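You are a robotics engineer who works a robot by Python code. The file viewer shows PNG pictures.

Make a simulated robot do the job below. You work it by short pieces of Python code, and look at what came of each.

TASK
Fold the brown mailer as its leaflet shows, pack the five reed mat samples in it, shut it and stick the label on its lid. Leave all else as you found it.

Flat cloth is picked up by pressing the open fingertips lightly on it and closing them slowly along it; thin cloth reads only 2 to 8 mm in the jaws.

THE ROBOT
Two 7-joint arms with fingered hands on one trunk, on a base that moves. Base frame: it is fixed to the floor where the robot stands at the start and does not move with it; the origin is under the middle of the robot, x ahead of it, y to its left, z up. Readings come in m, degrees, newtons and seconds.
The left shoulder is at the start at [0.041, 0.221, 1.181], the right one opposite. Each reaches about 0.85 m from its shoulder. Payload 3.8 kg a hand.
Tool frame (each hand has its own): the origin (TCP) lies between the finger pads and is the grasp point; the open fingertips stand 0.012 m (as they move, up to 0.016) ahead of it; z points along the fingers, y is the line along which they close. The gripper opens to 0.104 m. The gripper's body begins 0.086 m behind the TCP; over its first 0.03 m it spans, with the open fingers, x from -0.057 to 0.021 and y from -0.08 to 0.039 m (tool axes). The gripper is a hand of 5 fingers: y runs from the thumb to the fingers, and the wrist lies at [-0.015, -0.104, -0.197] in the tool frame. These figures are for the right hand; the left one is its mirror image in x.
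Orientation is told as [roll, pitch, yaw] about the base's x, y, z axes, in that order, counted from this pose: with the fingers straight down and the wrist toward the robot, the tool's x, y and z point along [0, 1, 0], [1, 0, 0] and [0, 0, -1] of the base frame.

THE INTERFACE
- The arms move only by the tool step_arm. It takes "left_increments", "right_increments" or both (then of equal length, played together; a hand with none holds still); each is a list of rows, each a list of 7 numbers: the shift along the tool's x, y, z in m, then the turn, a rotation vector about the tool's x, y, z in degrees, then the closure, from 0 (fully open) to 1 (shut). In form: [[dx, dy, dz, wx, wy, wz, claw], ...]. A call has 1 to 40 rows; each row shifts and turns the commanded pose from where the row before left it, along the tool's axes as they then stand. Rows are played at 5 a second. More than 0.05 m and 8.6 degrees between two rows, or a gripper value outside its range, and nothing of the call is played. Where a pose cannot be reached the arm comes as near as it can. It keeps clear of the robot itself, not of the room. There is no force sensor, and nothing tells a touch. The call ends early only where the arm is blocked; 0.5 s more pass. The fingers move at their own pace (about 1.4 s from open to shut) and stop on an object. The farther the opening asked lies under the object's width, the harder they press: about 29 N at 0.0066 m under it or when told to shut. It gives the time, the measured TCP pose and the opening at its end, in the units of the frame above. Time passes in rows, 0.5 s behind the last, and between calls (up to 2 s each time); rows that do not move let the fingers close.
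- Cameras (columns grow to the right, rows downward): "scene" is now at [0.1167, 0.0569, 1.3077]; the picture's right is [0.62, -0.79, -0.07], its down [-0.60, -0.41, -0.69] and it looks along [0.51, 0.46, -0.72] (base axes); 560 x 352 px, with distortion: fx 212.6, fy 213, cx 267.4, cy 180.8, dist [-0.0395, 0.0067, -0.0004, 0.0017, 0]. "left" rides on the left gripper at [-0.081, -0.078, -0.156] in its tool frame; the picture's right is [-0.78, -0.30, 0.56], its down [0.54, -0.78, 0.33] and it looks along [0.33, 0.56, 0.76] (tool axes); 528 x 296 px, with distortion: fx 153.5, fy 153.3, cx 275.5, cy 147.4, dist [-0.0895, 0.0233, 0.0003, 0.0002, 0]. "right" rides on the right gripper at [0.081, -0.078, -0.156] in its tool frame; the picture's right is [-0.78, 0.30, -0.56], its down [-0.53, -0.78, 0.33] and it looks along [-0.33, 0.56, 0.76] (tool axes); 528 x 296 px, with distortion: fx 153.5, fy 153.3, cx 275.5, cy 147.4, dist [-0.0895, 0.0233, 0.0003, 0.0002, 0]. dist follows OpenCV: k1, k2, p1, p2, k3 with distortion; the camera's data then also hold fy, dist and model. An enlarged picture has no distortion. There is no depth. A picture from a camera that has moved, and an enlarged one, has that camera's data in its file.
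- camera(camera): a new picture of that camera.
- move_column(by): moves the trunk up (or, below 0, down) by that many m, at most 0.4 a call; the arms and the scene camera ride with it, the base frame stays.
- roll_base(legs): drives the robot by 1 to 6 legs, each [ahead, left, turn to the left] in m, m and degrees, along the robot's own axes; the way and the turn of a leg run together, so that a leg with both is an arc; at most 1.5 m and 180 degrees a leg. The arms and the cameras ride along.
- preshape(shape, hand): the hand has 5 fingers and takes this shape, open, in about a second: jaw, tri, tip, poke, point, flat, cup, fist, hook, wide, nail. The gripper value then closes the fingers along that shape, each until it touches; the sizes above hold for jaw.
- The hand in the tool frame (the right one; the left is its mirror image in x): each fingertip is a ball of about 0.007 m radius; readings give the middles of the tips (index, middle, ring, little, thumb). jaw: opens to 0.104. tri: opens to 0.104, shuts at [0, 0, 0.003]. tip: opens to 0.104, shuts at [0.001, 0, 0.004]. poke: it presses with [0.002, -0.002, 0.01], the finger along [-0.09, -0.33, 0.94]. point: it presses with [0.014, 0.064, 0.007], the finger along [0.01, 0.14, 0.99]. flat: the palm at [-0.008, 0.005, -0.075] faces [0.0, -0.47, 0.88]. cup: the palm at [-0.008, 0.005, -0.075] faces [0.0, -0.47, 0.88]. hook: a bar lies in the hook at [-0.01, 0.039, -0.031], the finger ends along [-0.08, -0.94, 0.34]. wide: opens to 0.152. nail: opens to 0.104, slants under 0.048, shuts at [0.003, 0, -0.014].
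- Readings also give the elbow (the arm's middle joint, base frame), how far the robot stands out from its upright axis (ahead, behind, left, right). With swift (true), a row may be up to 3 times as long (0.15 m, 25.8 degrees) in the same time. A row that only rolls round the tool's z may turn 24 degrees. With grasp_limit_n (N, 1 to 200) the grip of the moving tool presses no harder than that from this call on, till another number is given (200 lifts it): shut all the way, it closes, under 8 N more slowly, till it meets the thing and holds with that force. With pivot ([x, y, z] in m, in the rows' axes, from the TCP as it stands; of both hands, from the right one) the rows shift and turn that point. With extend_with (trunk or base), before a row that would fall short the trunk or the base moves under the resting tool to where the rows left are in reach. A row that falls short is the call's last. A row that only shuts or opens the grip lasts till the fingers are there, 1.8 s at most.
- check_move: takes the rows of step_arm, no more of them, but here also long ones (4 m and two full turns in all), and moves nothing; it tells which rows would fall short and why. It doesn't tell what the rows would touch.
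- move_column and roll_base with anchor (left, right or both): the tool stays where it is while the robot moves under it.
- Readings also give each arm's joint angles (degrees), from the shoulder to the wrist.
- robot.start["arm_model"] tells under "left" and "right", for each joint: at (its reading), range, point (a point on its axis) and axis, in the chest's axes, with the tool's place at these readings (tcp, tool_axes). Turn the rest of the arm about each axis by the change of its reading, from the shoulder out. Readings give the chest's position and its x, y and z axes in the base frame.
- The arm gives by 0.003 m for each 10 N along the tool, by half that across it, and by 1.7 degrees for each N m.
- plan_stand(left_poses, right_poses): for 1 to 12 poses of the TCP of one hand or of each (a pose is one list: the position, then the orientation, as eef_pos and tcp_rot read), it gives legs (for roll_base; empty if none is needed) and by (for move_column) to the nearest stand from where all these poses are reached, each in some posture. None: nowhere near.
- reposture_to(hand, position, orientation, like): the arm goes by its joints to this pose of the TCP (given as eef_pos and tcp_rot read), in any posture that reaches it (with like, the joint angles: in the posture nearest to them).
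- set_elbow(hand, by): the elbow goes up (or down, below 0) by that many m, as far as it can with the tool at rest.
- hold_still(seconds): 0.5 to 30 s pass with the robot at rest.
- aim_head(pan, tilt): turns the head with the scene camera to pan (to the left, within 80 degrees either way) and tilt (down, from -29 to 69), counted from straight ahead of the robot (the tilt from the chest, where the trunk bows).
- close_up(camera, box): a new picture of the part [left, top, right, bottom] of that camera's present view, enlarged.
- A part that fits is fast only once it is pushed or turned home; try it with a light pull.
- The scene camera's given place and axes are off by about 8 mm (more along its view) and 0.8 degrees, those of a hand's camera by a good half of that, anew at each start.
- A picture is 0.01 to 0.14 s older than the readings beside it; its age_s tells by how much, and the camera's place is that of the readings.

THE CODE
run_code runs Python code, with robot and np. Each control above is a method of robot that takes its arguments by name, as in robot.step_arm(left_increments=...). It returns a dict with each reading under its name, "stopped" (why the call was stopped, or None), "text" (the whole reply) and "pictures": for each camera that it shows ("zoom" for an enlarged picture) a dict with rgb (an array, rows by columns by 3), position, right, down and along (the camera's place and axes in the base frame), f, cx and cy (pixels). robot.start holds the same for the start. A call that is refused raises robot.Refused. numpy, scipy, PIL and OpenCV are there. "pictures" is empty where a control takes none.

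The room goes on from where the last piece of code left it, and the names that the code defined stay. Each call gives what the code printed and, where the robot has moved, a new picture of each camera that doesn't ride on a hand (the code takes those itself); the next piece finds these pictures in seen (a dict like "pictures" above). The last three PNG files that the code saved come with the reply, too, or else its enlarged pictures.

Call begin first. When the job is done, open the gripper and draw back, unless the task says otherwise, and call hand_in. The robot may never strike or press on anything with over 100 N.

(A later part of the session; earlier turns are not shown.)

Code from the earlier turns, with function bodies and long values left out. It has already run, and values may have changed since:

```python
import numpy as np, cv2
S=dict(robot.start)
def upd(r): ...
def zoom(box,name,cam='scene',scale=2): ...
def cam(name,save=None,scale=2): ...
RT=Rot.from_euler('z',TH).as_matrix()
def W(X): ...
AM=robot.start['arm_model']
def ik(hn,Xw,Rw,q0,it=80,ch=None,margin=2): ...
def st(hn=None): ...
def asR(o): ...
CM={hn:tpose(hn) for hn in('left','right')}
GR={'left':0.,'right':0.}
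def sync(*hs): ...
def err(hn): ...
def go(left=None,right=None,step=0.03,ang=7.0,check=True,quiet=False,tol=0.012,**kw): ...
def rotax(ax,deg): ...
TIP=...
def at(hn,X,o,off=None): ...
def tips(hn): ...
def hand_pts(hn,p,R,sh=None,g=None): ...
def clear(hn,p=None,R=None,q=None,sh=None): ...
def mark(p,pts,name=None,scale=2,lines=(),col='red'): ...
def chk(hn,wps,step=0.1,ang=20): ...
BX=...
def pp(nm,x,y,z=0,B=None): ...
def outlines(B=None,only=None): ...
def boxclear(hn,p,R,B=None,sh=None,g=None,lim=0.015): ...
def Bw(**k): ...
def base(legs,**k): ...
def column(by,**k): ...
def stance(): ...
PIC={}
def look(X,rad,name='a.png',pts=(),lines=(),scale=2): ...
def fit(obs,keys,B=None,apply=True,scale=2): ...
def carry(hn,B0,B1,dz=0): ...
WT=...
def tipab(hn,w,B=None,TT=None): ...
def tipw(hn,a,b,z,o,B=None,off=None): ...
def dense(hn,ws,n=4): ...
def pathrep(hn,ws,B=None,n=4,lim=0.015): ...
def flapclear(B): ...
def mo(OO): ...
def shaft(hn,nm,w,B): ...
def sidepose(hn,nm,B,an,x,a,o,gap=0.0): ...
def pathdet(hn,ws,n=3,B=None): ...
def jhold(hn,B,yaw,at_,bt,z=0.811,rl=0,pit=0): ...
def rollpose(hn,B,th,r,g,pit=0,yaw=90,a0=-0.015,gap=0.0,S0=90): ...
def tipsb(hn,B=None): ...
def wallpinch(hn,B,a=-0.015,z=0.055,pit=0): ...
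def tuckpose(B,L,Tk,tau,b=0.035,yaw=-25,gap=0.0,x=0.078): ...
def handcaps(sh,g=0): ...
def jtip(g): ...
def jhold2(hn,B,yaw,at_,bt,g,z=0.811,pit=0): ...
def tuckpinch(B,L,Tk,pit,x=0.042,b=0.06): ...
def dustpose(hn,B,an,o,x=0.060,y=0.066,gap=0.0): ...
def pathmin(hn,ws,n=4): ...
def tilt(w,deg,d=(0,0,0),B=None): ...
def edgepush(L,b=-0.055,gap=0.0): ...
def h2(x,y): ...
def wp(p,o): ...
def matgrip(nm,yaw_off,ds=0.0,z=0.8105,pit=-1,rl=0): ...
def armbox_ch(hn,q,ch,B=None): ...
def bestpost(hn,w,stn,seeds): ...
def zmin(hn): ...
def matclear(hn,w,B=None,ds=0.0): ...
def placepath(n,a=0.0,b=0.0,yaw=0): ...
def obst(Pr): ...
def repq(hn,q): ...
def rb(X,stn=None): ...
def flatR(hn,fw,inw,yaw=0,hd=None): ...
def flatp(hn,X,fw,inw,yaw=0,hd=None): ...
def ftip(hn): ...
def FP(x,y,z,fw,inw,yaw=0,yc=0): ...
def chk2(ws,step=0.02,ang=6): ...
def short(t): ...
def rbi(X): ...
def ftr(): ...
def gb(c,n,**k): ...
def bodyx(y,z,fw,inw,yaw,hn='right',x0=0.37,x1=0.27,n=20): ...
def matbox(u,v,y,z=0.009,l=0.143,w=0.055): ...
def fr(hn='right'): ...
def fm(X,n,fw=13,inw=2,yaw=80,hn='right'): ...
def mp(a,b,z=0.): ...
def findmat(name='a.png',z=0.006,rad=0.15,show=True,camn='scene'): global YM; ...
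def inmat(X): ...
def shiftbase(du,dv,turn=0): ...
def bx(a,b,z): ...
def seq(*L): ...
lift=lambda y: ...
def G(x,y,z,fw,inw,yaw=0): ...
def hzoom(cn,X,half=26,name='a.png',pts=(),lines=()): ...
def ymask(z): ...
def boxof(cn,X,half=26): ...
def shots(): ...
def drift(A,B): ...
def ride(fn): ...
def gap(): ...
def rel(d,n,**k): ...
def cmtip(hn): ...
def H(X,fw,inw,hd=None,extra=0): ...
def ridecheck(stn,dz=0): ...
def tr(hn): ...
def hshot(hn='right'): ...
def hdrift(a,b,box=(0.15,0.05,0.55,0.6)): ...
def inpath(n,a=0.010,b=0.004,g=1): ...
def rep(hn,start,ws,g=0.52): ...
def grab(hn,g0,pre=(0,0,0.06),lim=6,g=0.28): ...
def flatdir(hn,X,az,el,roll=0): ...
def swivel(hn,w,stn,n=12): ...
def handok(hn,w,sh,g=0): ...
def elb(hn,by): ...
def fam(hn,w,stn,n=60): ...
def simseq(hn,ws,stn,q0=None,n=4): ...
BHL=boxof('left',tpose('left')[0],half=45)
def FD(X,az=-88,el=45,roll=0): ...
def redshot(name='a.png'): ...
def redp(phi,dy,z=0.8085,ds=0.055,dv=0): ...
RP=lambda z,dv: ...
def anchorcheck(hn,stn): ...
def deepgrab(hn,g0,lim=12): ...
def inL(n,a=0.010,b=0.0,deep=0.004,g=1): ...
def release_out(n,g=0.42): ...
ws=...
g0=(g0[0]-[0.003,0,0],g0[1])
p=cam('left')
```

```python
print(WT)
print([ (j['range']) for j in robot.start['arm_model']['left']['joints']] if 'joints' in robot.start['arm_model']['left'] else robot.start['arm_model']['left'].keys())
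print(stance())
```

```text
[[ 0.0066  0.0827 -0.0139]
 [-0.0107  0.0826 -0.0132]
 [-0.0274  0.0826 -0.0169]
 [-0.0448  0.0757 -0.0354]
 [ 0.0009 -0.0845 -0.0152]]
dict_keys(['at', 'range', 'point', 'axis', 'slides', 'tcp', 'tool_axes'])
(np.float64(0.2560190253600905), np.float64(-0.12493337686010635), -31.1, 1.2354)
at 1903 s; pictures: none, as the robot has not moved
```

```python
for c in handcaps('wide',0): print(np.round(c[0],3),np.round(c[1],3),c[2])
print(AM['left']['range'])
def clamp(B,roll=45,b=0.107,z=0.868,a=0.0,out=0.0):
    R=rotax([0,0,1],B['yaw'])@rotax([1,0,0],-roll)@asR([0,0,0])
    X=pp('base',a,b,0,B); X[2]=z
    p=X-R@np.array([0,-0.001,-0.0145])-out*R[:,2]
    return (p,R)
for roll in (30,45,60,70):
    w=clamp(BX,roll); print(roll,w[1][:,2].round(2),w[0].round(3))
    q,e=ik('left',W(w[0]),RT@w[1],S['left_joint angles']); print('  now',q.round(0),round(e,4),boxclear('left',*w,BX,'wide',0),{k:float(v) for k,v in clear('left',*w,q,'wide')[2].items() if v<0.08})
    for B1,stn in((Bw(u=0.74,v=-0.03,yaw=-10),(0.25,-0.10,-10,1.236)),(Bw(u=0.74,v=-0.03,yaw=-15),stance())):
        w=clamp(B1,roll); f=fam('left',w,stn,20); print('  goal',f[:1],f[len(f)//2:len(f)//2+1])
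```

```text
[-0.015 -0.104 -0.197] [-0.015 -0.068 -0.148] 0.043
[ 0.081 -0.078 -0.156] [ 0.081 -0.09  -0.17 ] 0.027
[ 0.081 -0.085 -0.165] [ 0.    -0.085 -0.175] 0.014
[ 0.008 -0.045 -0.122] [ 0.008  0.028 -0.087] 0.015
[-0.017 -0.045 -0.122] [-0.017  0.028 -0.087] 0.015
[-0.042 -0.045 -0.122] [-0.042  0.028 -0.087] 0.015
[ 0.007  0.033 -0.085] [ 0.007  0.069 -0.059] 0.009
[ 0.007  0.069 -0.059] [ 0.007  0.085 -0.034] 0.0085
[ 0.007  0.085 -0.034] [ 0.007  0.083 -0.014] 0.007
[-0.011  0.033 -0.085] [-0.011  0.069 -0.059] 0.009
[-0.011  0.069 -0.059] [-0.011  0.085 -0.033] 0.0085
[-0.011  0.085 -0.033] [-0.011  0.083 -0.013] 0.007
[-0.027  0.033 -0.085] [-0.027  0.068 -0.06 ] 0.009
[-0.027  0.068 -0.06 ] [-0.027  0.085 -0.036] 0.0085
[-0.027  0.085 -0.036] [-0.027  0.083 -0.017] 0.007
[-0.045  0.033 -0.085] [-0.045  0.063 -0.063] 0.009
[-0.045  0.063 -0.063] [-0.045  0.078 -0.052] 0.0085
[-0.045  0.078 -0.052] [-0.045  0.076 -0.035] 0.007
[ 0.    -0.027 -0.1  ] [ 0.    -0.052 -0.062] 0.014
[ 0.    -0.052 -0.062] [ 0.002 -0.072 -0.035] 0.01
[ 0.002 -0.072 -0.035] [ 0.001 -0.084 -0.015] 0.008
[[-66.0, 170.0], [-23.0, 147.0], [-147.0, 147.0], [2.0, 144.0], [-164.0, 164.0], [-115.0, 115.0], [-172.0, 172.0]]
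30 [-0.25 -0.43 -0.87] [ 0.843 -0.016  0.855]
  now [-11.  69.  -3.  91. 106. -37.  -9.] 0.0 {'F': (-8, (-2, -72, -35)), 'L': (2, (-7, 79, -42)), 'FL': (-10, (-2, -72, -35)), 'BL': (3, (-7, 79, -42)), 'DL': (1, (-7, 79, -42)), 'B': (1, (-7, 79, -42)), 'SL': (-7, (-2, -72, -35)), 'SL2': (-7, (-2, -72, -35)), 'SL3': (-4, (-2, -72, -35))} {'leaflet': 0.074, 'table': 0.033}
  goal [(0.166, 'table', [106, -16, 142, 104, 132, 71, 81], [0.58, 0.0, 1.27])] [(0.079, 'roller', [0, 41, -3, 104, 61, -53, 16], [0.36, 0.3, 1.01])]
  goal [(0.175, 'table', [-21, 117, -42, 111, 87, 28, 51], [0.59, 0.25, 1.33])] [(0.103, 'roller', [-34, 33, 37, 111, 75, -54, 1], [0.37, 0.27, 1.03])]
45 [-0.36 -0.61 -0.71] [ 0.841 -0.019  0.858]
  now [ -5.  60.  -2.  80. 119. -49. -21.] 0.0 {'F': (-4, (-1, -78, -25)), 'L': (7, (-7, 85, -34)), 'FL': (-5, (-2, -72, -35)), 'BL': (3, (-7, 79, -42)), 'DL': (7, (-7, 85, -34)), 'B': (2, (-7, 79, -42)), 'SL': (-10, (-2, -72, -35)), 'SL2': (-5, (-2, -72, -35)), 'SL3': (0, (-2, -72, -35))} {'leaflet': 0.072, 'table': 0.027}
  goal [(0.135, 'table', [101, -7, 143, 96, -51, -82, -92], [0.6, 0.04, 1.24])] [(0.125, 'table', [9, 3, 28, 96, 52, -82, -10], [0.37, 0.13, 0.95])]
  goal [(0.139, 'table', [160, 72, 136, 102, -116, -39, -104], [0.58, 0.27, 1.29])] [(0.075, 'roller', [47, 101, -97, 102, 34, 27, 95], [0.52, 0.31, 1.25])]
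60 [-0.44 -0.75 -0.5 ] [ 0.84  -0.021  0.861]
  now [  2.  53.  -3.  67. 128. -61. -26.] 0.0003 {'F': (-4, (-1, -78, -25)), 'L': (8, (-7, 84, -24)), 'FL': (-3, (-1, -78, -25)), 'BL': (5, (11, 83, -13)), 'DL': (10, (-7, 84, -24)), 'B': (3, (-7, 83, -14)), 'SL': (-6, (-2, -72, -35)), 'SL2': (-1, (-2, -72, -35)), 'SL3': (3, (-1, -78, -25))} {'leaflet': 0.07, 'table': 0.02}
  goal [(0.082, 'table', [24, -12, 52, 87, 43, -98, -22], [0.42, 0.06, 0.97])] [(0.022, 'roller', [76, 69, -118, 87, -151, -31, -70], [0.47, 0.35, 1.18])]
  goal [(0.098, 'table', [94, 30, 143, 91, -65, -101, -94], [0.68, 0.06, 1.21])] [(0.082, 'table', [-15, 18, 46, 91, 92, -77, -13], [0.39, 0.18, 0.97])]
70 [-0.48 -0.81 -0.34] [ 0.839 -0.022  0.863]
  now [  8.  49.  -4.  57. 133. -70. -28.] 0.0001 {'F': (-3, (-1, -78, -25)), 'L': (10, (-7, 84, -24)), 'FL': (-3, (-1, -78, -25)), 'BL': (5, (-7, 84, -24)), 'DL': (11, (-7, 84, -24)), 'B': (3, (-7, 83, -14)), 'SL': (-4, (-2, -72, -35)), 'SL2': (3, (-2, -72, -35)), 'SL3': (4, (-1, -78, -25))} {'leaflet': 0.07, 'table': 0.017}
  goal [(0.064, 'table', [88, 1, 143, 80, 132, 101, 104], [0.6, 0.09, 1.18])] [(0.032, 'roller', [15, 59, -38, 80, 158, -40, -35], [0.41, 0.34, 1.08])]
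  goal [(0.065, 'table', [162, 91, 140, 84, 42, 57, 102], [0.55, 0.29, 1.2])] [(0.053, 'table', [-38, 52, 20, 84, -25, 52, 143], [0.43, 0.3, 1.09])]
at 1903 s; pictures: none, as the robot has not moved
```

```python
def wp2(B,a=-0.04,z=0.865,lean=18,pit=0):
    R=rotax([0,0,1],B['yaw'])@rotax([0,1,0],-lean)@asR([0,pit,-90])
    X=pp('base',a,0.1145,0,B); X[2]=z
    return (X,R)
w0=wp2(BX); print(w0[1][:,2].round(2))
up=(w0[0]-0.075*w0[1][:,2],w0[1])
mid=(np.array([0.84,0.13,0.97]),rotax([0,0,1],-75)@asR([0,-8,0]))
GRsave=GR['left']; GR['left']=0.6
pathrep('left',[mid,up,w0])
B1=Bw(u=0.775,v=-0.055,yaw=-25); B2=Bw(u=0.75,v=-0.02,yaw=3)
simseq('left',[('mid',mid),('up',up),('w0',w0),('B1',wp2(B1)),('B2',wp2(B2))],stance())
GR['left']=GRsave
print(chk('left',[mid,up,w0,wp2(B1),wp2(B2)]))
```

```text
[ 0.27 -0.16 -0.95]
left {'F': (9, 2.5), 'SL': (13, 2.75), 'SL2': (14, 2.75), 'SL3': (13, 2.75)} q [-4, 78, -11, 91, 120, -59, -110] emax 0.0002
   mid (0.062, 'roller') e0.000 [-36, 67, 45, 89, 113, -72, -67] [0.5  0.31 1.15]
   up (0.063, 'roller') e0.000 [-31, 74, 29, 102, 114, -70, -101] [0.52 0.3  1.16]
   w0 (0.081, 'roller') e0.000 [-4, 77, -10, 91, 119, -60, -110] [0.56 0.28 1.16]
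   B1 (0.068, 'roller') e0.000 [-42, 72, 28, 98, 117, -59, -109] [0.51 0.31 1.16]
   B2 (0.044, 'roller') e0.000 [-64, 46, 47, 124, 92, -47, -79] [0.36 0.33 1.14]
every row is in reach
at 1903 s; pictures: scene
```

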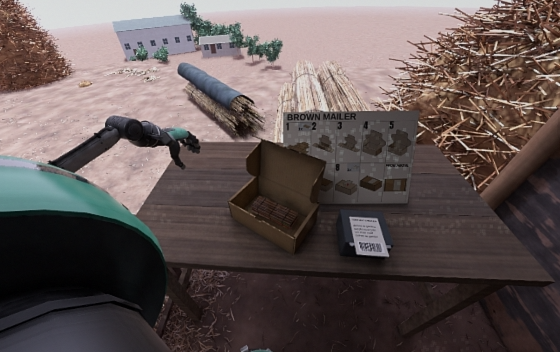

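```python
def Vpose(B,L,Tk,s1,s2,b=0.0,zt=0.007):
    """fingers on lid, thumb on tuck; returns pos,R,g"""
    C={**B,'L':L,'Tk':Tk}
    P1=pp('L',0.135-s1,b,-0.010,C); P2=pp('Tk',s2,b,-0.011,C)
    y=P1-P2; d=np.linalg.norm(y); y/=d
    x=rotax([0,0,1],B['yaw'])@[0,1.,0]; R=np.c_[x,y,np.cross(x,y)]
    g=(0.119-d)/0.104
    return ((P1+P2)/2-zt*R[:,2],R,g),C
def Fpose(B,L,s1,pit,g=0,b=0.0,gap=0.0,zt=None):
    """fingers only on the lid's outer face"""
    C={**B,'L':L}; P1=pp('L',0.135-s1,b,-0.010-gap,C); R=asR([0,pit,B['yaw']])
    return (P1-R@np.array([0,0.059-0.052*g,(0.004+0.012*g*(1-g)) if zt is None else zt]),R,g),C
def lhold(B,a=0.0,b=0.117,z=0.8955,az=-60,el=50,roll=0):
    X=pp('base',a,b,0,B); X[2]=z
    R=rotax([0,0,1],az+B['yaw'])@rotax([0,1,0],-el)@rotax([0,0,1],roll)@asR([0,0,0])
    return at('left',X,R,TIP['point'])
for B,stn in ((Bw(u=0.74,v=-0.05,yaw=-8),(0.25,-0.125,-10,1.28)),(Bw(u=0.74,v=-0.05,yaw=-8),(0.25,-0.125,-31,1.236)),(Bw(u=0.74,v=-0.05,yaw=0),(0.25,-0.10,0,1.28))):
    print(stn)
    BXs=dict(BX); BX.update(B)
    ws=[('F-8',Fpose(B,-8,0.025,10)[0][:2]),('F35',Fpose(B,35,0.025,10)[0][:2]),('V40',Vpose(B,40,90,0.023,0.047)[0][:2]),('V66',Vpose(B,66,110,0.04,0.047)[0][:2]),('F90',Fpose(B,90,0.03,-35)[0][:2])]
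    f=fam('right',ws[2][1],stn,20); f.sort(key=lambda t:t[3][2]); print(f[0],f[len(f)//2],f[-1])
    simseq('right',ws,stn,f[len(f)//2][2])
    w=lhold(B,az=-55,el=35); f=fam('left',w,stn,20); f.sort(key=lambda t:t[3][2]); print(' L',f[0],f[len(f)//2],f[-1])
    for nm,w2,C,g in (('F35',)+(Fpose(B,35,0.025,10)[0][:2],Bw(L=35),0),('V66',)+(Vpose(B,66,110,0.04,0.047)[0][:2],Bw(L=66,Tk=110),0.5)):
        A=hand_pts('left',*w,'point',0);Bq=hand_pts('right',*w2,'jaw',g)
        print('  ',nm,'hh',float((np.linalg.norm(A[:,None,:3]-Bq[None,:,:3],axis=2)-A[:,None,3]-Bq[None,:,3]).min()),boxclear('left',*w,C,'point',0),boxclear('right',*w2,C,'jaw',g))
    BX.update(BXs)
```

```text
(0.25, -0.125, -10, 1.28)
(0.164, 'box', [30, -15, -53, 90, 159, 90, -130], [0.39, -0.28, 1.04]) (0.163, 'box', [44, -7, -65, 90, -5, -93, 63], [0.44, -0.32, 1.07]) (0.163, 'box', [109, -12, -123, 90, -120, 64, -65], [0.51, -0.31, 1.35])
   F-8 (0.122, 'box') e0.000 [58, -18, -50, 61, 12, -92, 50] [ 0.48 -0.28  1.14]
   F35 (0.125, 'box') e0.000 [47, -13, -55, 83, 8, -102, 56] [ 0.45 -0.3   1.09]
   V40 (0.155, 'box') e0.000 [44, -7, -65, 90, -4, -94, 63] [ 0.44 -0.32  1.07]
   V66 (0.167, 'box') e0.000 [38, 0, -85, 89, -35, -85, 85] [ 0.4  -0.35  1.04]
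   F90 (0.169, 'box') e0.000 [33, 0, -91, 85, -42, -85, 94] [ 0.38 -0.34  1.03]
 L (0.096, 'table', [16, 4, 46, 76, 64, -98, -95], [0.4, 0.11, 1.0]) (0.096, 'table', [3, 23, 22, 76, 93, -78, -91], [0.36, 0.2, 1.01]) (0.11, 'table', [84, 10, 142, 76, 124, 102, 24], [0.59, 0.11, 1.22])
   F35 hh 0.12992703827080937 {'BL': (14, (-12, 63, 1)), 'DL': (3, (-12, 63, 1)), 'SL': (0, (-12, 63, 1)), 'SL2': (-1, (-12, 63, 1)), 'SL3': (3, (-12, 63, 1))} {'L': (0, (-11, 59, 3)), 'Tk': (11, (0, -59, 2))}
   V66 hh 0.10556241253571971 {'BL': (14, (-12, 63, 1)), 'DL': (3, (-12, 63, 1)), 'SL': (0, (-12, 63, 1)), 'SL2': (-1, (-12, 63, 1)), 'SL3': (3, (-12, 63, 1))} {'F': (7, (0, -33, 2)), 'L': (0, (-11, 33, 3)), 'Tk': (2, (0, -33, 2))}
(0.25, -0.125, -31, 1.236)
Traceback (most recent call last):
  File "code370", line 21, in <module>
    f=fam('right',ws[2][1],stn,20); f.sort(key=lambda t:t[3][2]); print(f[0],f[len(f)//2],f[-1])
                                                                        ~^^^
IndexError: list index out of range
at 1903 s; pictures: none, as the robot has not moved
```

```python
BX.update(BXs); BX0=dict(BX); print(BX['u'],BX['v'],BX['yaw'])
try:
  for B,stn in ((Bw(u=0.74,v=-0.05,yaw=0),(0.24,-0.03,0,1.32)),(Bw(u=0.74,v=-0.05,yaw=0),(0.27,-0.03,0,1.38)),(Bw(u=0.74,v=-0.05,yaw=0),(0.27,-0.08,5,1.32))):
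    print(stn); BX.update(B)
    ws=[('F-8',Fpose(B,-8,0.025,10)[0][:2]),('F35',Fpose(B,35,0.025,10)[0][:2]),('V40',Vpose(B,40,90,0.023,0.047)[0][:2]),('V66',Vpose(B,66,110,0.04,0.047)[0][:2]),('F90',Fpose(B,90,0.03,-35)[0][:2])]
    f=fam('right',ws[2][1],stn,30); f=[x for x in f if abs(x[2][4])<100]; f.sort(key=lambda t:t[3][2]); print(f[0],f[len(f)//2],f[-1])
    simseq('right',ws,stn,f[len(f)//2][2])
    w=lhold(B,az=-45,el=35); f=fam('left',w,stn,30); f.sort(key=lambda t:t[3][2]); print(' L',f[0],f[len(f)//2],f[-1])
finally:
    BX.update(BX0)
```

```text
0.7912159559020008 -0.10191167532874534 -30.508729041660864
(0.24, -0.03, 0, 1.32)
(0.167, 'box', [7, -11, -25, 108, -24, -77, 20], [0.31, -0.18, 1.04]) (0.164, 'box', [36, 23, -58, 108, 5, -84, 60], [0.43, -0.34, 1.1]) (0.163, 'box', [101, 21, -126, 108, 38, -63, 112], [0.53, -0.33, 1.35])
   F-8 (0.122, 'box') e0.000 [51, 12, -50, 82, 25, -88, 46] [ 0.49 -0.29  1.15]
   F35 (0.125, 'box') e0.000 [42, 19, -52, 102, 22, -95, 53] [ 0.45 -0.32  1.12]
   V40 (0.155, 'box') e0.000 [37, 24, -58, 108, 5, -84, 61] [ 0.43 -0.35  1.1 ]
   V66 (0.167, 'box') e0.000 [25, 28, -71, 106, -39, -69, 86] [ 0.37 -0.36  1.08]
   F90 (0.169, 'box') e0.000 [19, 28, -76, 100, -50, -69, 95] [ 0.35 -0.36  1.06]
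 L (0.105, 'table', [2, -13, 26, 87, -119, 68, 89], [0.29, 0.14, 1.03]) (0.044, 'roller', [4, 39, -30, 87, -57, 22, 87], [0.29, 0.36, 1.09]) (0.013, 'roller', [77, 45, -139, 87, 90, 41, -8], [0.46, 0.38, 1.25])
(0.27, -0.03, 0, 1.38)
(0.166, 'box', [1, -2, -30, 107, -23, -70, 30], [0.31, -0.22, 1.09]) (0.163, 'box', [65, 30, -100, 107, 16, -74, 94], [0.52, -0.37, 1.26]) (0.163, 'box', [93, 18, -130, 107, 29, -65, 119], [0.57, -0.32, 1.37])
   F-8 (0.122, 'box') e0.000 [72, 23, -93, 85, 48, -68, 71] [ 0.55 -0.34  1.29]
   F35 (0.125, 'box') e0.000 [70, 30, -96, 103, 42, -74, 83] [ 0.53 -0.37  1.28]
   V40 (0.154, 'box') e0.000 [67, 30, -102, 107, 17, -74, 96] [ 0.52 -0.37  1.27]
   V66 (0.167, 'box') e0.000 [54, 24, -115, 98, -25, -84, 118] [ 0.5  -0.35  1.21]
   F90 (0.17, 'box') e0.000 [47, 20, -119, 90, -32, -86, 124] [ 0.48 -0.33  1.17]
 L (0.107, 'table', [1, -15, 32, 77, -117, 68, 76], [0.31, 0.13, 1.09]) (-0.011, 'roller', [33, 49, -86, 77, 47, 26, 6], [0.4, 0.39, 1.2]) (0.022, 'roller', [60, 44, -128, 77, 82, 42, -7], [0.47, 0.38, 1.25])
(0.27, -0.08, 5, 1.32)
(0.166, 'box', [2, -13, -29, 111, -33, -78, 26], [0.33, -0.22, 1.04]) (0.166, 'box', [-1, -19, -26, 111, -36, -75, 21], [0.31, -0.19, 1.05]) (0.163, 'box', [98, 19, -122, 111, 38, -73, 116], [0.59, -0.35, 1.34])
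   F-8 (0.122, 'box') e0.000 [26, -21, -14, 89, -23, -93, 18] [ 0.44 -0.18  1.09]
   F35 (0.125, 'box') e0.000 [11, -20, -22, 106, -27, -97, 18] [ 0.37 -0.18  1.06]
   V40 (0.158, 'box') e0.000 [2, -13, -29, 111, -32, -79, 26] [ 0.33 -0.22  1.04]
   V66 (0.169, 'box') e0.000 [-13, -1, -37, 106, -65, -47, 62] [ 0.26 -0.28  1.03]
   F90 (0.17, 'box') e0.000 [-17, 2, -40, 100, -80, -46, 80] [ 0.23 -0.3   1.03]
 L (0.105, 'table', [4, -13, 30, 86, -120, 77, 86], [0.31, 0.09, 1.03]) (0.001, 'roller', [53, 56, -103, 86, -130, -27, -168], [0.39, 0.38, 1.2]) (0.037, 'roller', [79, 46, -142, 86, 81, 43, 0], [0.45, 0.36, 1.25])
at 1903 s; pictures: none, as the robot has not moved
```

```python
w0=wp2(BX); up=(w0[0]-0.075*w0[1][:,2],w0[1])
mid=(np.array([0.86,0.14,0.97]),rotax([0,0,1],-65)@asR([0,-8,0]))
go(left=[(mid[0],mid[1],0.62)]); print({k:float(v) for k,v in clear('left')[2].items() if v<0.1})
pathrep('left',[up,w0])
m,e=pathmin('left',[up]); print(m,e)
if m>0.035:
    go(left=[up]); print({k:float(v) for k,v in clear('left')[2].items() if v<0.1})
    hzoom('left',w0[0],60,'a.png',pts=tips('left'),lines=outlines(only=['F','SL2','DL']))
    look(w0[0]+[0,0,0.03],0.12,'b.png',pts=tips('left'))
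```

```text
left T [0.8636 0.1396 0.9705] [  0.2  -7.9 -65.3] w 0.0397 q [-34, 66, 44, 88, 108, -68, -59] el [0.5  0.31 1.14] t 1904.7
   err mm [ 3.6 -0.4  0.5] deg [ 0.2 -0.1 -0.3]
{'roller': 0.066, 'post': 0.083}
left {'F': (9, 1.5), 'SL': (12, 1.75), 'SL3': (12, 1.75), 'SL2': (13, 1.75)} q [-6, 75, -6, 91, 116, -62, -109] emax 0.0001
0.067 6.302061636722933e-05
left T [0.7981 0.029  0.9354] [  18.1    0.  -120.5] w 0.0397 q [-28, 73, 26, 101, 112, -71, -100] el [0.52 0.3  1.15] t 1907.2
   err mm [ 3.2  0.2 -0.9] deg [-0.1 -0.1  0. ]
{'roller': 0.081, 'post': 0.093}
at 1907 s; pictures: scene, a.png, b.png
```

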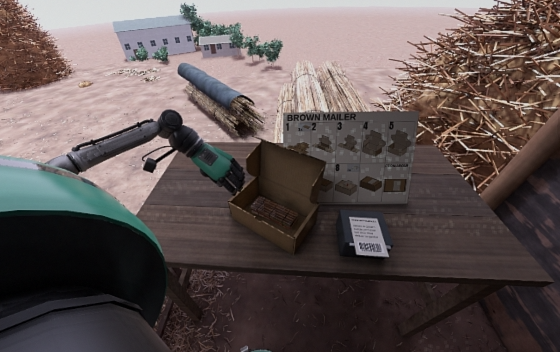

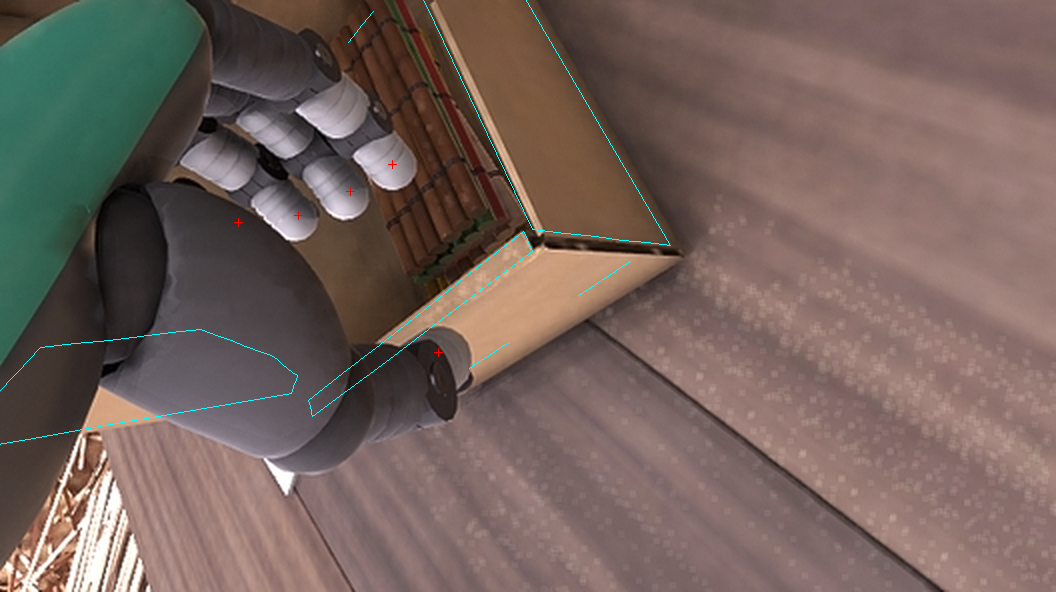

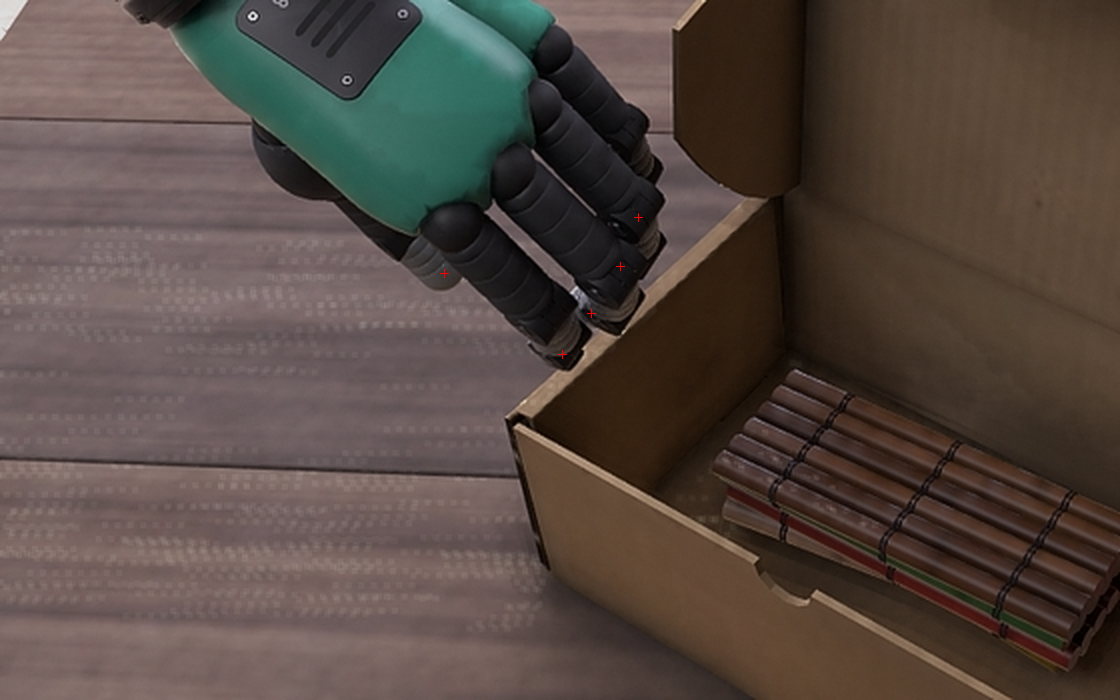

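```python
w0=wp2(BX,a=-0.038,z=0.870); w0=(w0[0]-[0.002,0,0],w0[1])
go(left=[(None,None,0.72,1),(w0[0],w0[1],0.72,5)])
go(left=[(None,None,1.0,1),(None,None,1.0,2)],grasp_limit_n=14); tr('left')
look(w0[0]+[0,-0.05,0.03],0.15,'b.png',lines=outlines(only=['F','SL2','DL']))
```

```text
left T [0.8192 0.0155 0.8695] [  17.9    0.1 -120.5] w 0.0283 q [-4, 76, -8, 91, 117, -62, -108] el [0.56 0.28 1.16] t 1909.4
   err mm [ 4.6 -0.5 -0.5] deg [0.1 0.  0. ]
left T [0.8194 0.0156 0.8699] [  17.9    0.2 -120.6] w 0.0074 q [-4, 76, -8, 91, 117, -62, -108] el [0.56 0.28 1.15] t 1912.1
   err mm [ 4.8 -0.5 -0.1] deg [ 0.2 -0.  -0.1]
  l tcp [819.4  15.6 869.9] err [ 4.8 -0.5 -0.1] [ 0.2 -0.  -0.1] w 0.0074 tipz [865.8 869.7 879.3 893.8 867.5] tz [0.0026, 0.0035, -0.0008, -0.0119, 0.0026]
at 1912 s; pictures: scene, b.png
```

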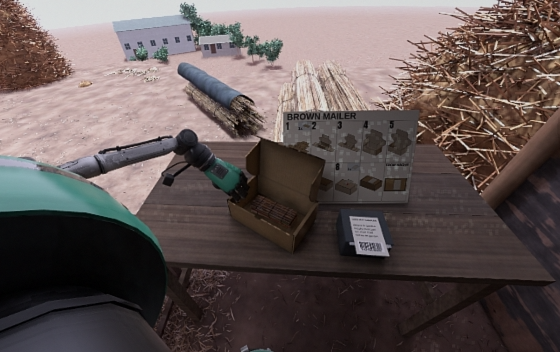

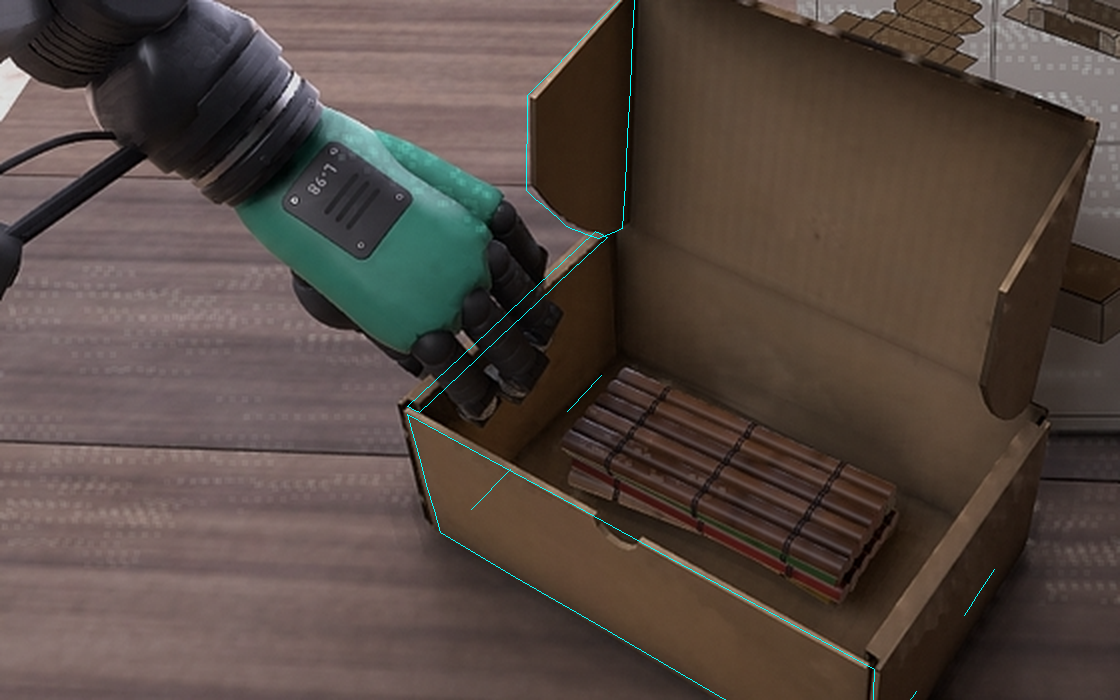

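```python
B0=dict(BX); B1=Bw(u=0.765,v=-0.075,yaw=-27); B2=Bw(u=0.745,v=-0.07,yaw=-14); B3=Bw(u=0.735,v=-0.075,yaw=2)
w1=carry('left',B0,B1); w2=carry('left',B0,B2); w3=carry('left',B0,B3)
simseq('left',[('1',w1),('2',w2),('3',w3)],stance())
go(left=[(*w1,None,5),(*w2,None,6)]); print({k:float(v) for k,v in clear('left')[2].items() if v<0.1})
BX.update(B2)
look(bx(0,0,0.9),0.19,'b.png',lines=outlines(only=['F','SL2','SR2','L']))
```

```text
1 (0.071, 'roller') e0.000 [-39, 72, 26, 101, 115, -60, -106] [0.51 0.31 1.16]
   2 (0.05, 'roller') e0.000 [-53, 58, 40, 116, 100, -55, -89] [0.44 0.32 1.13]
   3 (0.045, 'roller') e0.000 [-61, 49, 42, 131, 82, -44, -65] [0.38 0.33 1.14]
left T [0.7367 0.0497 0.8695] [  17.9    0.2 -104.2] w 0.0062 q [-49, 57, 37, 115, 99, -57, -89] el [0.44 0.32 1.13] t 1914.7
   err mm [ 2.8  0.  -0.5] deg [ 0.2  0.  -0.2]
{'roller': 0.056, 'post': 0.069, 'table': 0.056}
at 1915 s; pictures: scene, b.png
```

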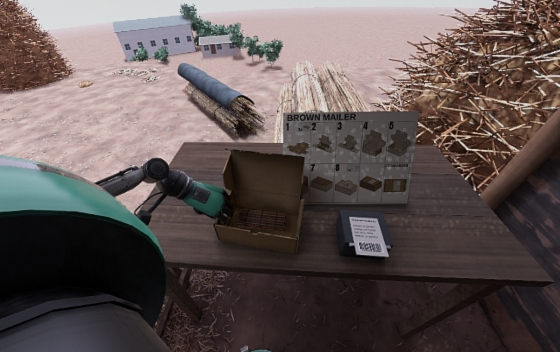

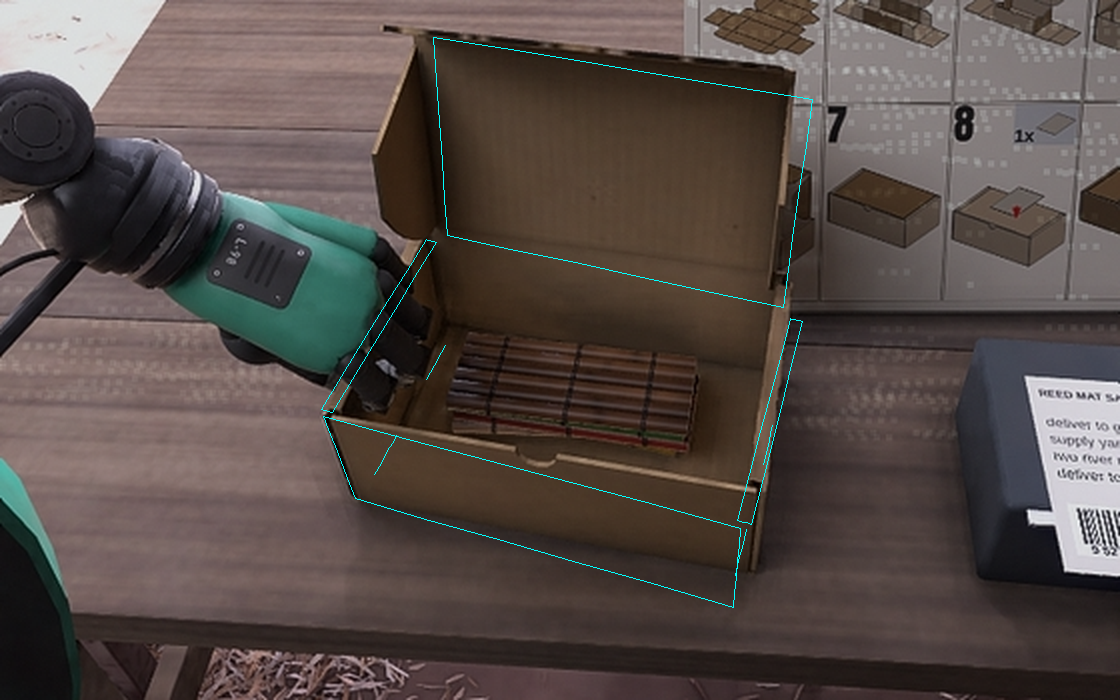

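```python
pz=PIC['b.png']
sg=1 if pp('F',0.0845,0.1134)[1]>pp('F',0.0845,-0.1134)[1] else -1
fit([(pz,'F',0.0845,sg*0.1134,334,418),(pz,'F',0.0845,-sg*0.1134,755,490)],['u','v','yaw'])
p,R=CM['left']
w=(p+[-0.022,-0.012,0],rotax([0,0,1],3)@R); simseq('left',[('1',w)],stance())
go(left=[(*w,None,4),(None,None,None,1)]); print({k:float(v) for k,v in clear('left')[2].items() if v<0.1})
go(left=[(None,None,0.7,2)],grasp_limit_n=200)
p,R=CM['left']; go(left=[(p-0.06*R[:,2],R,None,4)])
look(bx(0,0,0.9),0.19,'b.png')
```

```text
{'u': 0.7569, 'v': -0.0698, 'yaw': -8.5398} rms px 1.6
   1 (0.05, 'roller') e0.000 [-53, 53, 39, 122, 94, -53, -83] [0.41 0.32 1.13]
left T [0.7166 0.036  0.8709] [  17.8    0.2 -100.7] w 0.0067 q [-50, 51, 37, 121, 92, -56, -82] el [0.41 0.32 1.11] t 1916.0
   err mm [ 4.7 -1.8  0.9] deg [0.2 0.2 0.3]
{'roller': 0.057, 'post': 0.066, 'table': 0.057}
left T [0.7166 0.036  0.871 ] [  17.8    0.2 -100.8] w 0.0309 q [-50, 51, 37, 121, 92, -57, -82] el [0.41 0.32 1.11] t 1917.6
   err mm [ 4.7 -1.8  1. ] deg [0.2 0.2 0.2]
left T [0.6974 0.0409 0.9281] [  17.9    0.2 -100.8] w 0.0309 q [-50, 45, 48, 130, 91, -68, -78] el [0.38 0.31 1.1 ] t 1918.8
   err mm [ 3.7 -0.4  1. ] deg [0.2 0.1 0.2]
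at 1919 s; pictures: scene, b.png
```

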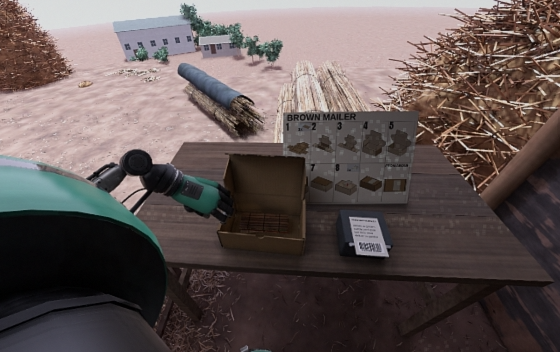

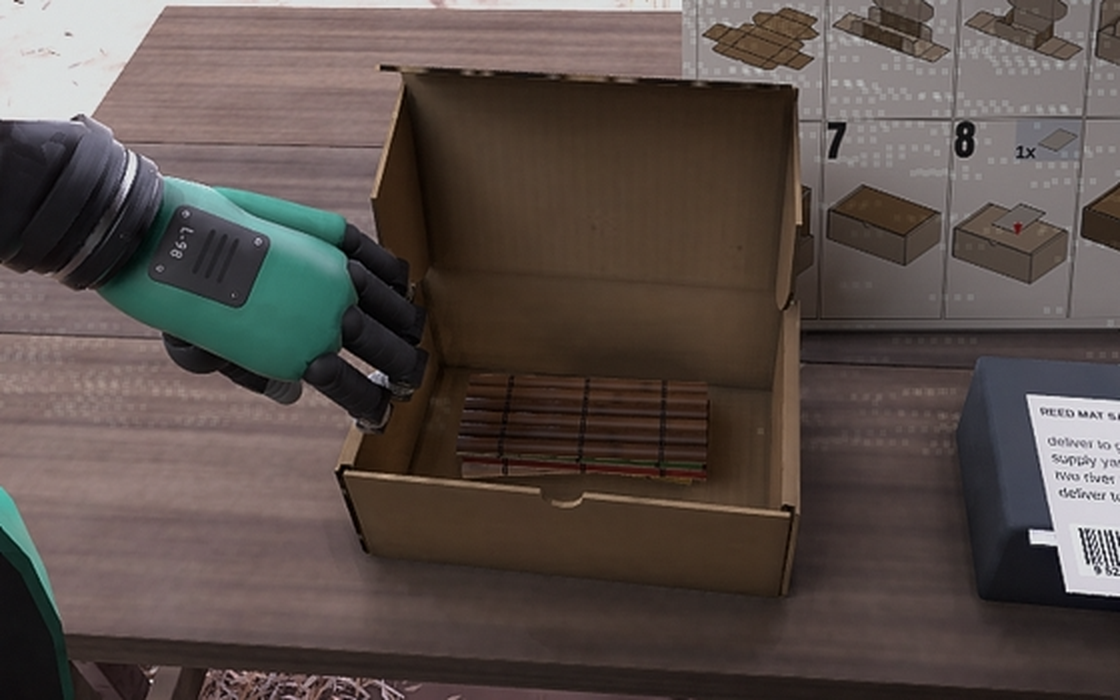

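```python
pz=PIC['b.png']
fit([(pz,'F',0.0845,sg*0.1134,346,474),(pz,'F',0.0845,-sg*0.1134,790,513)],['u','v','yaw'])
stn=(0.23,-0.09,0,1.32)
w=(np.array([0.68,0.10,0.97]),asR([0,-15,-50]))
pathrep('left',[w])
anchorcheck('left',stn); anchorcheck('right',stn); ridecheck(stn,0.085)
```

```text
{'u': 0.7458, 'v': -0.0792, 'yaw': -3.05} rms px 1.3
left {} q [-55, 21, 62, 137, 92, -61, -43] emax 0.0000
   0.2 roller 0.033 e0.000 [-41, 58, 33, 125, 91, -60, -76] [0.4  0.34 1.13]
   0.4 roller 0.019 e0.000 [-21, 73, 6, 118, 96, -49, -75] [0.42 0.36 1.18]
   0.6 roller 0.025 e0.000 [9, 63, -22, 111, 89, -57, -75] [0.4  0.35 1.15]
   0.8 roller 0.045 e0.000 [21, 50, -32, 102, 82, -64, -78] [0.39 0.33 1.12]
   1.0 roller 0.065 e0.000 [29, 40, -38, 93, 79, -67, -82] [0.37 0.3  1.12]
   0.2 trestle 0.364 e0.000 [41, 118, -53, 140, 50, -22, 55] [ 0.01 -0.55  1.35]
   0.4 trestle 0.363 e0.000 [48, 125, -67, 141, 40, -18, 63] [ 0.02 -0.54  1.38]
   0.6 trestle 0.362 e0.000 [54, 130, -80, 141, 32, -16, 67] [ 0.03 -0.53  1.39]
   0.8 trestle 0.362 e0.000 [60, 136, -92, 141, 25, -14, 69] [ 0.04 -0.52  1.4 ]
   1.0 trestle 0.362 e0.000 [65, 143, -102, 139, 20, -11, 69] [ 0.05 -0.51  1.41]
0.33 {'l': {'roller': 0.067}, 'r': {}}
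0.66 {'l': {'roller': 0.067}, 'r': {}}
1.0 {'l': {'roller': 0.016, 'post': 0.07}, 'r': {}}
at 1919 s; pictures: none, as the robot has not moved
```

```python
w=(np.array([0.70,0.12,0.96]),asR([0,-20,-55]))
pathrep('left',[w]); print(chk('left',[w]))
go(left=[w]); print({k:float(v) for k,v in clear('left')[2].items() if v<0.1})
anchorcheck('left',stn); ridecheck(stn,0.085)
```

```text
left {} q [-51, 24, 62, 126, 102, -63, -57] emax 0.0000
every row is in reach
left T [0.7042 0.1196 0.9605] [  0.1 -19.9 -54.9] w 0.0309 q [-47, 23, 62, 126, 100, -66, -55] el [0.3  0.27 1.06] t 1920.9
   err mm [ 4.2 -0.4  0.5] deg [ 0.1 -0.   0.1]
{}
   0.2 roller 0.096 e0.000 [-42, 31, 50, 124, 95, -62, -53] [0.29 0.29 1.07]
   0.4 roller 0.081 e0.000 [-34, 39, 37, 119, 92, -58, -52] [0.29 0.32 1.08]
   0.6 roller 0.068 e0.000 [-23, 46, 21, 114, 91, -54, -51] [0.3  0.33 1.1 ]
   0.8 roller 0.064 e0.000 [-8, 48, 3, 107, 89, -52, -52] [0.3  0.34 1.11]
   1.0 roller 0.071 e0.000 [7, 44, -12, 99, 87, -53, -54] [0.29 0.33 1.11]
0.33 {'l': {'roller': 0.06, 'post': 0.054}, 'r': {}}
0.66 {'l': {'roller': -0.01, 'post': 0.02}, 'r': {}}
1.0 {'l': {'roller': -0.018, 'post': 0.031}, 'r': {}}
at 1921 s; pictures: scene
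```

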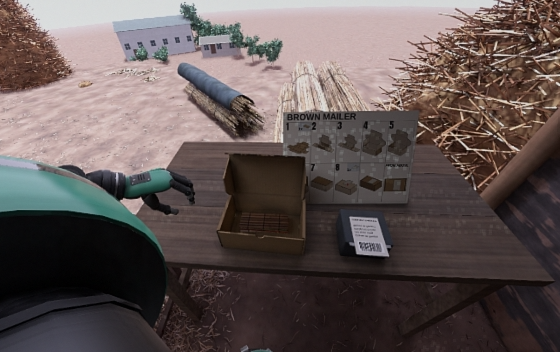

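```python
u0,v0,h0,z0=stance()
r=base([[0,0,15.0]],anchor='left'); sync('right'); st(); print({k:float(v) for k,v in clear('left')[2].items() if v<0.1}, stance())
if clear('left')[2]['roller']>0.04:
    r=base([[0,0,float(-stance()[2])]],anchor='left'); sync('right'); st(); print({k:float(v) for k,v in clear('left')[2].items() if v<0.1}, stance())
print(err('left'))
```

```text
base None [ 0.255 -0.128  0.   ] -15.8
left T [0.7037 0.1195 0.9601] [  0.  -19.6 -55. ] w 0.0309 q [-34, 43, 40, 121, 95, -60, -49] el [0.3  0.31 1.06] t 1923.5
right T [ 0.5753 -0.5146  1.0585] [ -0.4 -15.   -0.8] w 0.0728 q [38, 110, -42, 140, 59, -29, 47] el [ 0.12 -0.61  1.31] t 1923.5
{'roller': 0.084, 'post': 0.089} (np.float64(0.2552349289296751), np.float64(-0.12841550161200851), -15.8, 1.2365)
base None [ 0.251 -0.126  0.   ] -0.3
left T [0.7049 0.1195 0.9605] [  0.  -19.3 -54.8] w 0.0309 q [1, 56, 1, 112, 94, -56, -46] el [0.3  0.34 1.07] t 1926.2
right T [ 0.6697 -0.4129  1.0601] [ -0.4 -15.   15. ] w 0.0728 q [38, 109, -42, 140, 59, -29, 47] el [ 0.25 -0.63  1.31] t 1926.2
{'roller': 0.062, 'post': 0.071} (np.float64(0.25075855618722637), np.float64(-0.12642249206093711), -0.3000000000000007, 1.2359)
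(array([ 0.0049, -0.0005,  0.0005]), array([0.5727, 0.4025, 0.2   ]))
at 1926 s; pictures: scene
```

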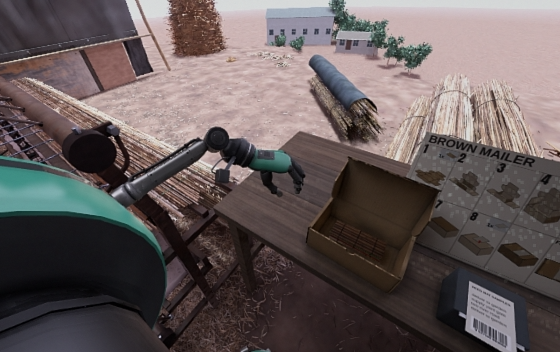

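```python
r=column(0.085,anchor='left'); sync('right'); st(); print({k:float(v) for k,v in clear('left')[2].items() if v<0.1}, stance())
upd(robot.aim_head(pan=0,tilt=45))
look(bx(0,0,0.92),0.2,'b.png',lines=outlines(only=['F','SL2','SR2','L','Tk','DL','DR']))
B=dict(BX); stn=stance()
for az,el in((-30,35),(-45,35),(-45,25),(-60,25)):
    w=lhold(B,az=az,el=el); q,e=ik('left',W(w[0]),RT@w[1],S['left_joint angles'])
    print(az,el,q.round(0),round(e,4),{k:float(v) for k,v in clear('left',*w,q,'point')[2].items() if v<0.1},[ (L,{k:v[0] for k,v in boxclear('left',*w,Bw(L=L,Tk=Tk),'point',0,0.02).items() if k in('L','Tk','DL')}) for L,Tk in((-8,64),(20,64),(45,90),(65,110),(90,90))])
```

```text
col None [ 0.229 -0.126  1.321] [-0.393, 0.064]
left T [0.7052 0.1192 0.96  ] [ -0.1 -19.3 -54.8] w 0.0309 q [0, 48, -7, 100, 92, -53, -58] el [0.3  0.31 1.12] t 1928.2
right T [ 0.669  -0.4134  1.1422] [ -0.3 -14.9  14.9] w 0.0728 q [32, 106, -39, 137, 59, -31, 46] el [ 0.25 -0.64  1.39] t 1928.2
{'roller': 0.084, 'post': 0.091} (np.float64(0.25075855618722637), np.float64(-0.12642249206093711), -0.3000000000000007, 1.3206)
-30 35 [-12.  25.  -5.  93.  97. -27. -81.] 0.0 {'table': 0.081} [(-8, {}), (20, {'DL': 9}), (45, {'DL': 3}), (65, {'DL': 3}), (90, {'L': 4, 'DL': 3})]
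-45 35 [ -1.  28.  -5.  80. 105. -47. -91.] 0.0 {'table': 0.081} [(-8, {}), (20, {'DL': 9}), (45, {'DL': 3}), (65, {'DL': 3}), (90, {'L': 4, 'DL': 3})]
-45 25 [ -0.  35. -11.  88.  92. -43. -71.] 0.0 {'table': 0.087} [(-8, {}), (20, {'DL': 9}), (45, {'DL': 3}), (65, {'L': 20, 'DL': 3}), (90, {'L': 4, 'DL': 3})]
-60 25 [ 13.  34. -15.  72. 100. -60. -86.] 0.0002 {'table': 0.087} [(-8, {}), (20, {'DL': 9}), (45, {'DL': 3}), (65, {'L': 20, 'DL': 3}), (90, {'L': 4, 'DL': 3})]
at 1930 s; pictures: scene, b.png
```

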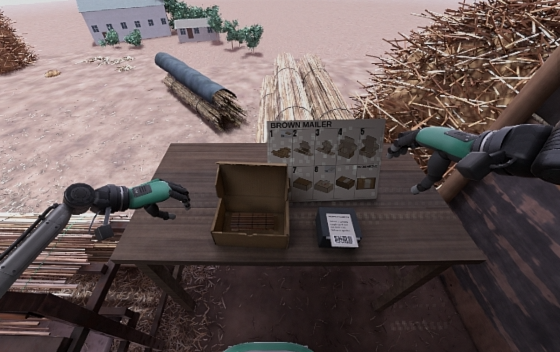

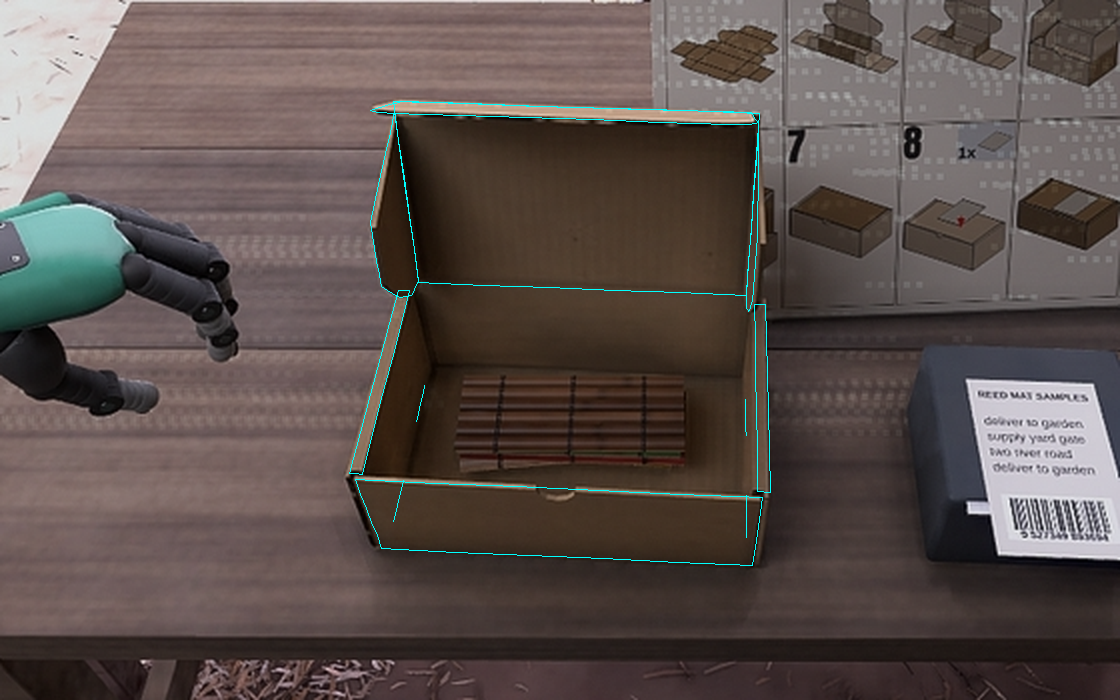

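```python
look(pp('DR',0.04,0.04),0.085,'a.png')
look(pp('DL',0.04,-0.04),0.085,'b.png')
mark(PIC['a.png'],[],'c.png',2,outlines(only=['SR2','L','DR']))
```

```text
at 1930 s; pictures: a.png, b.png, c.png
```

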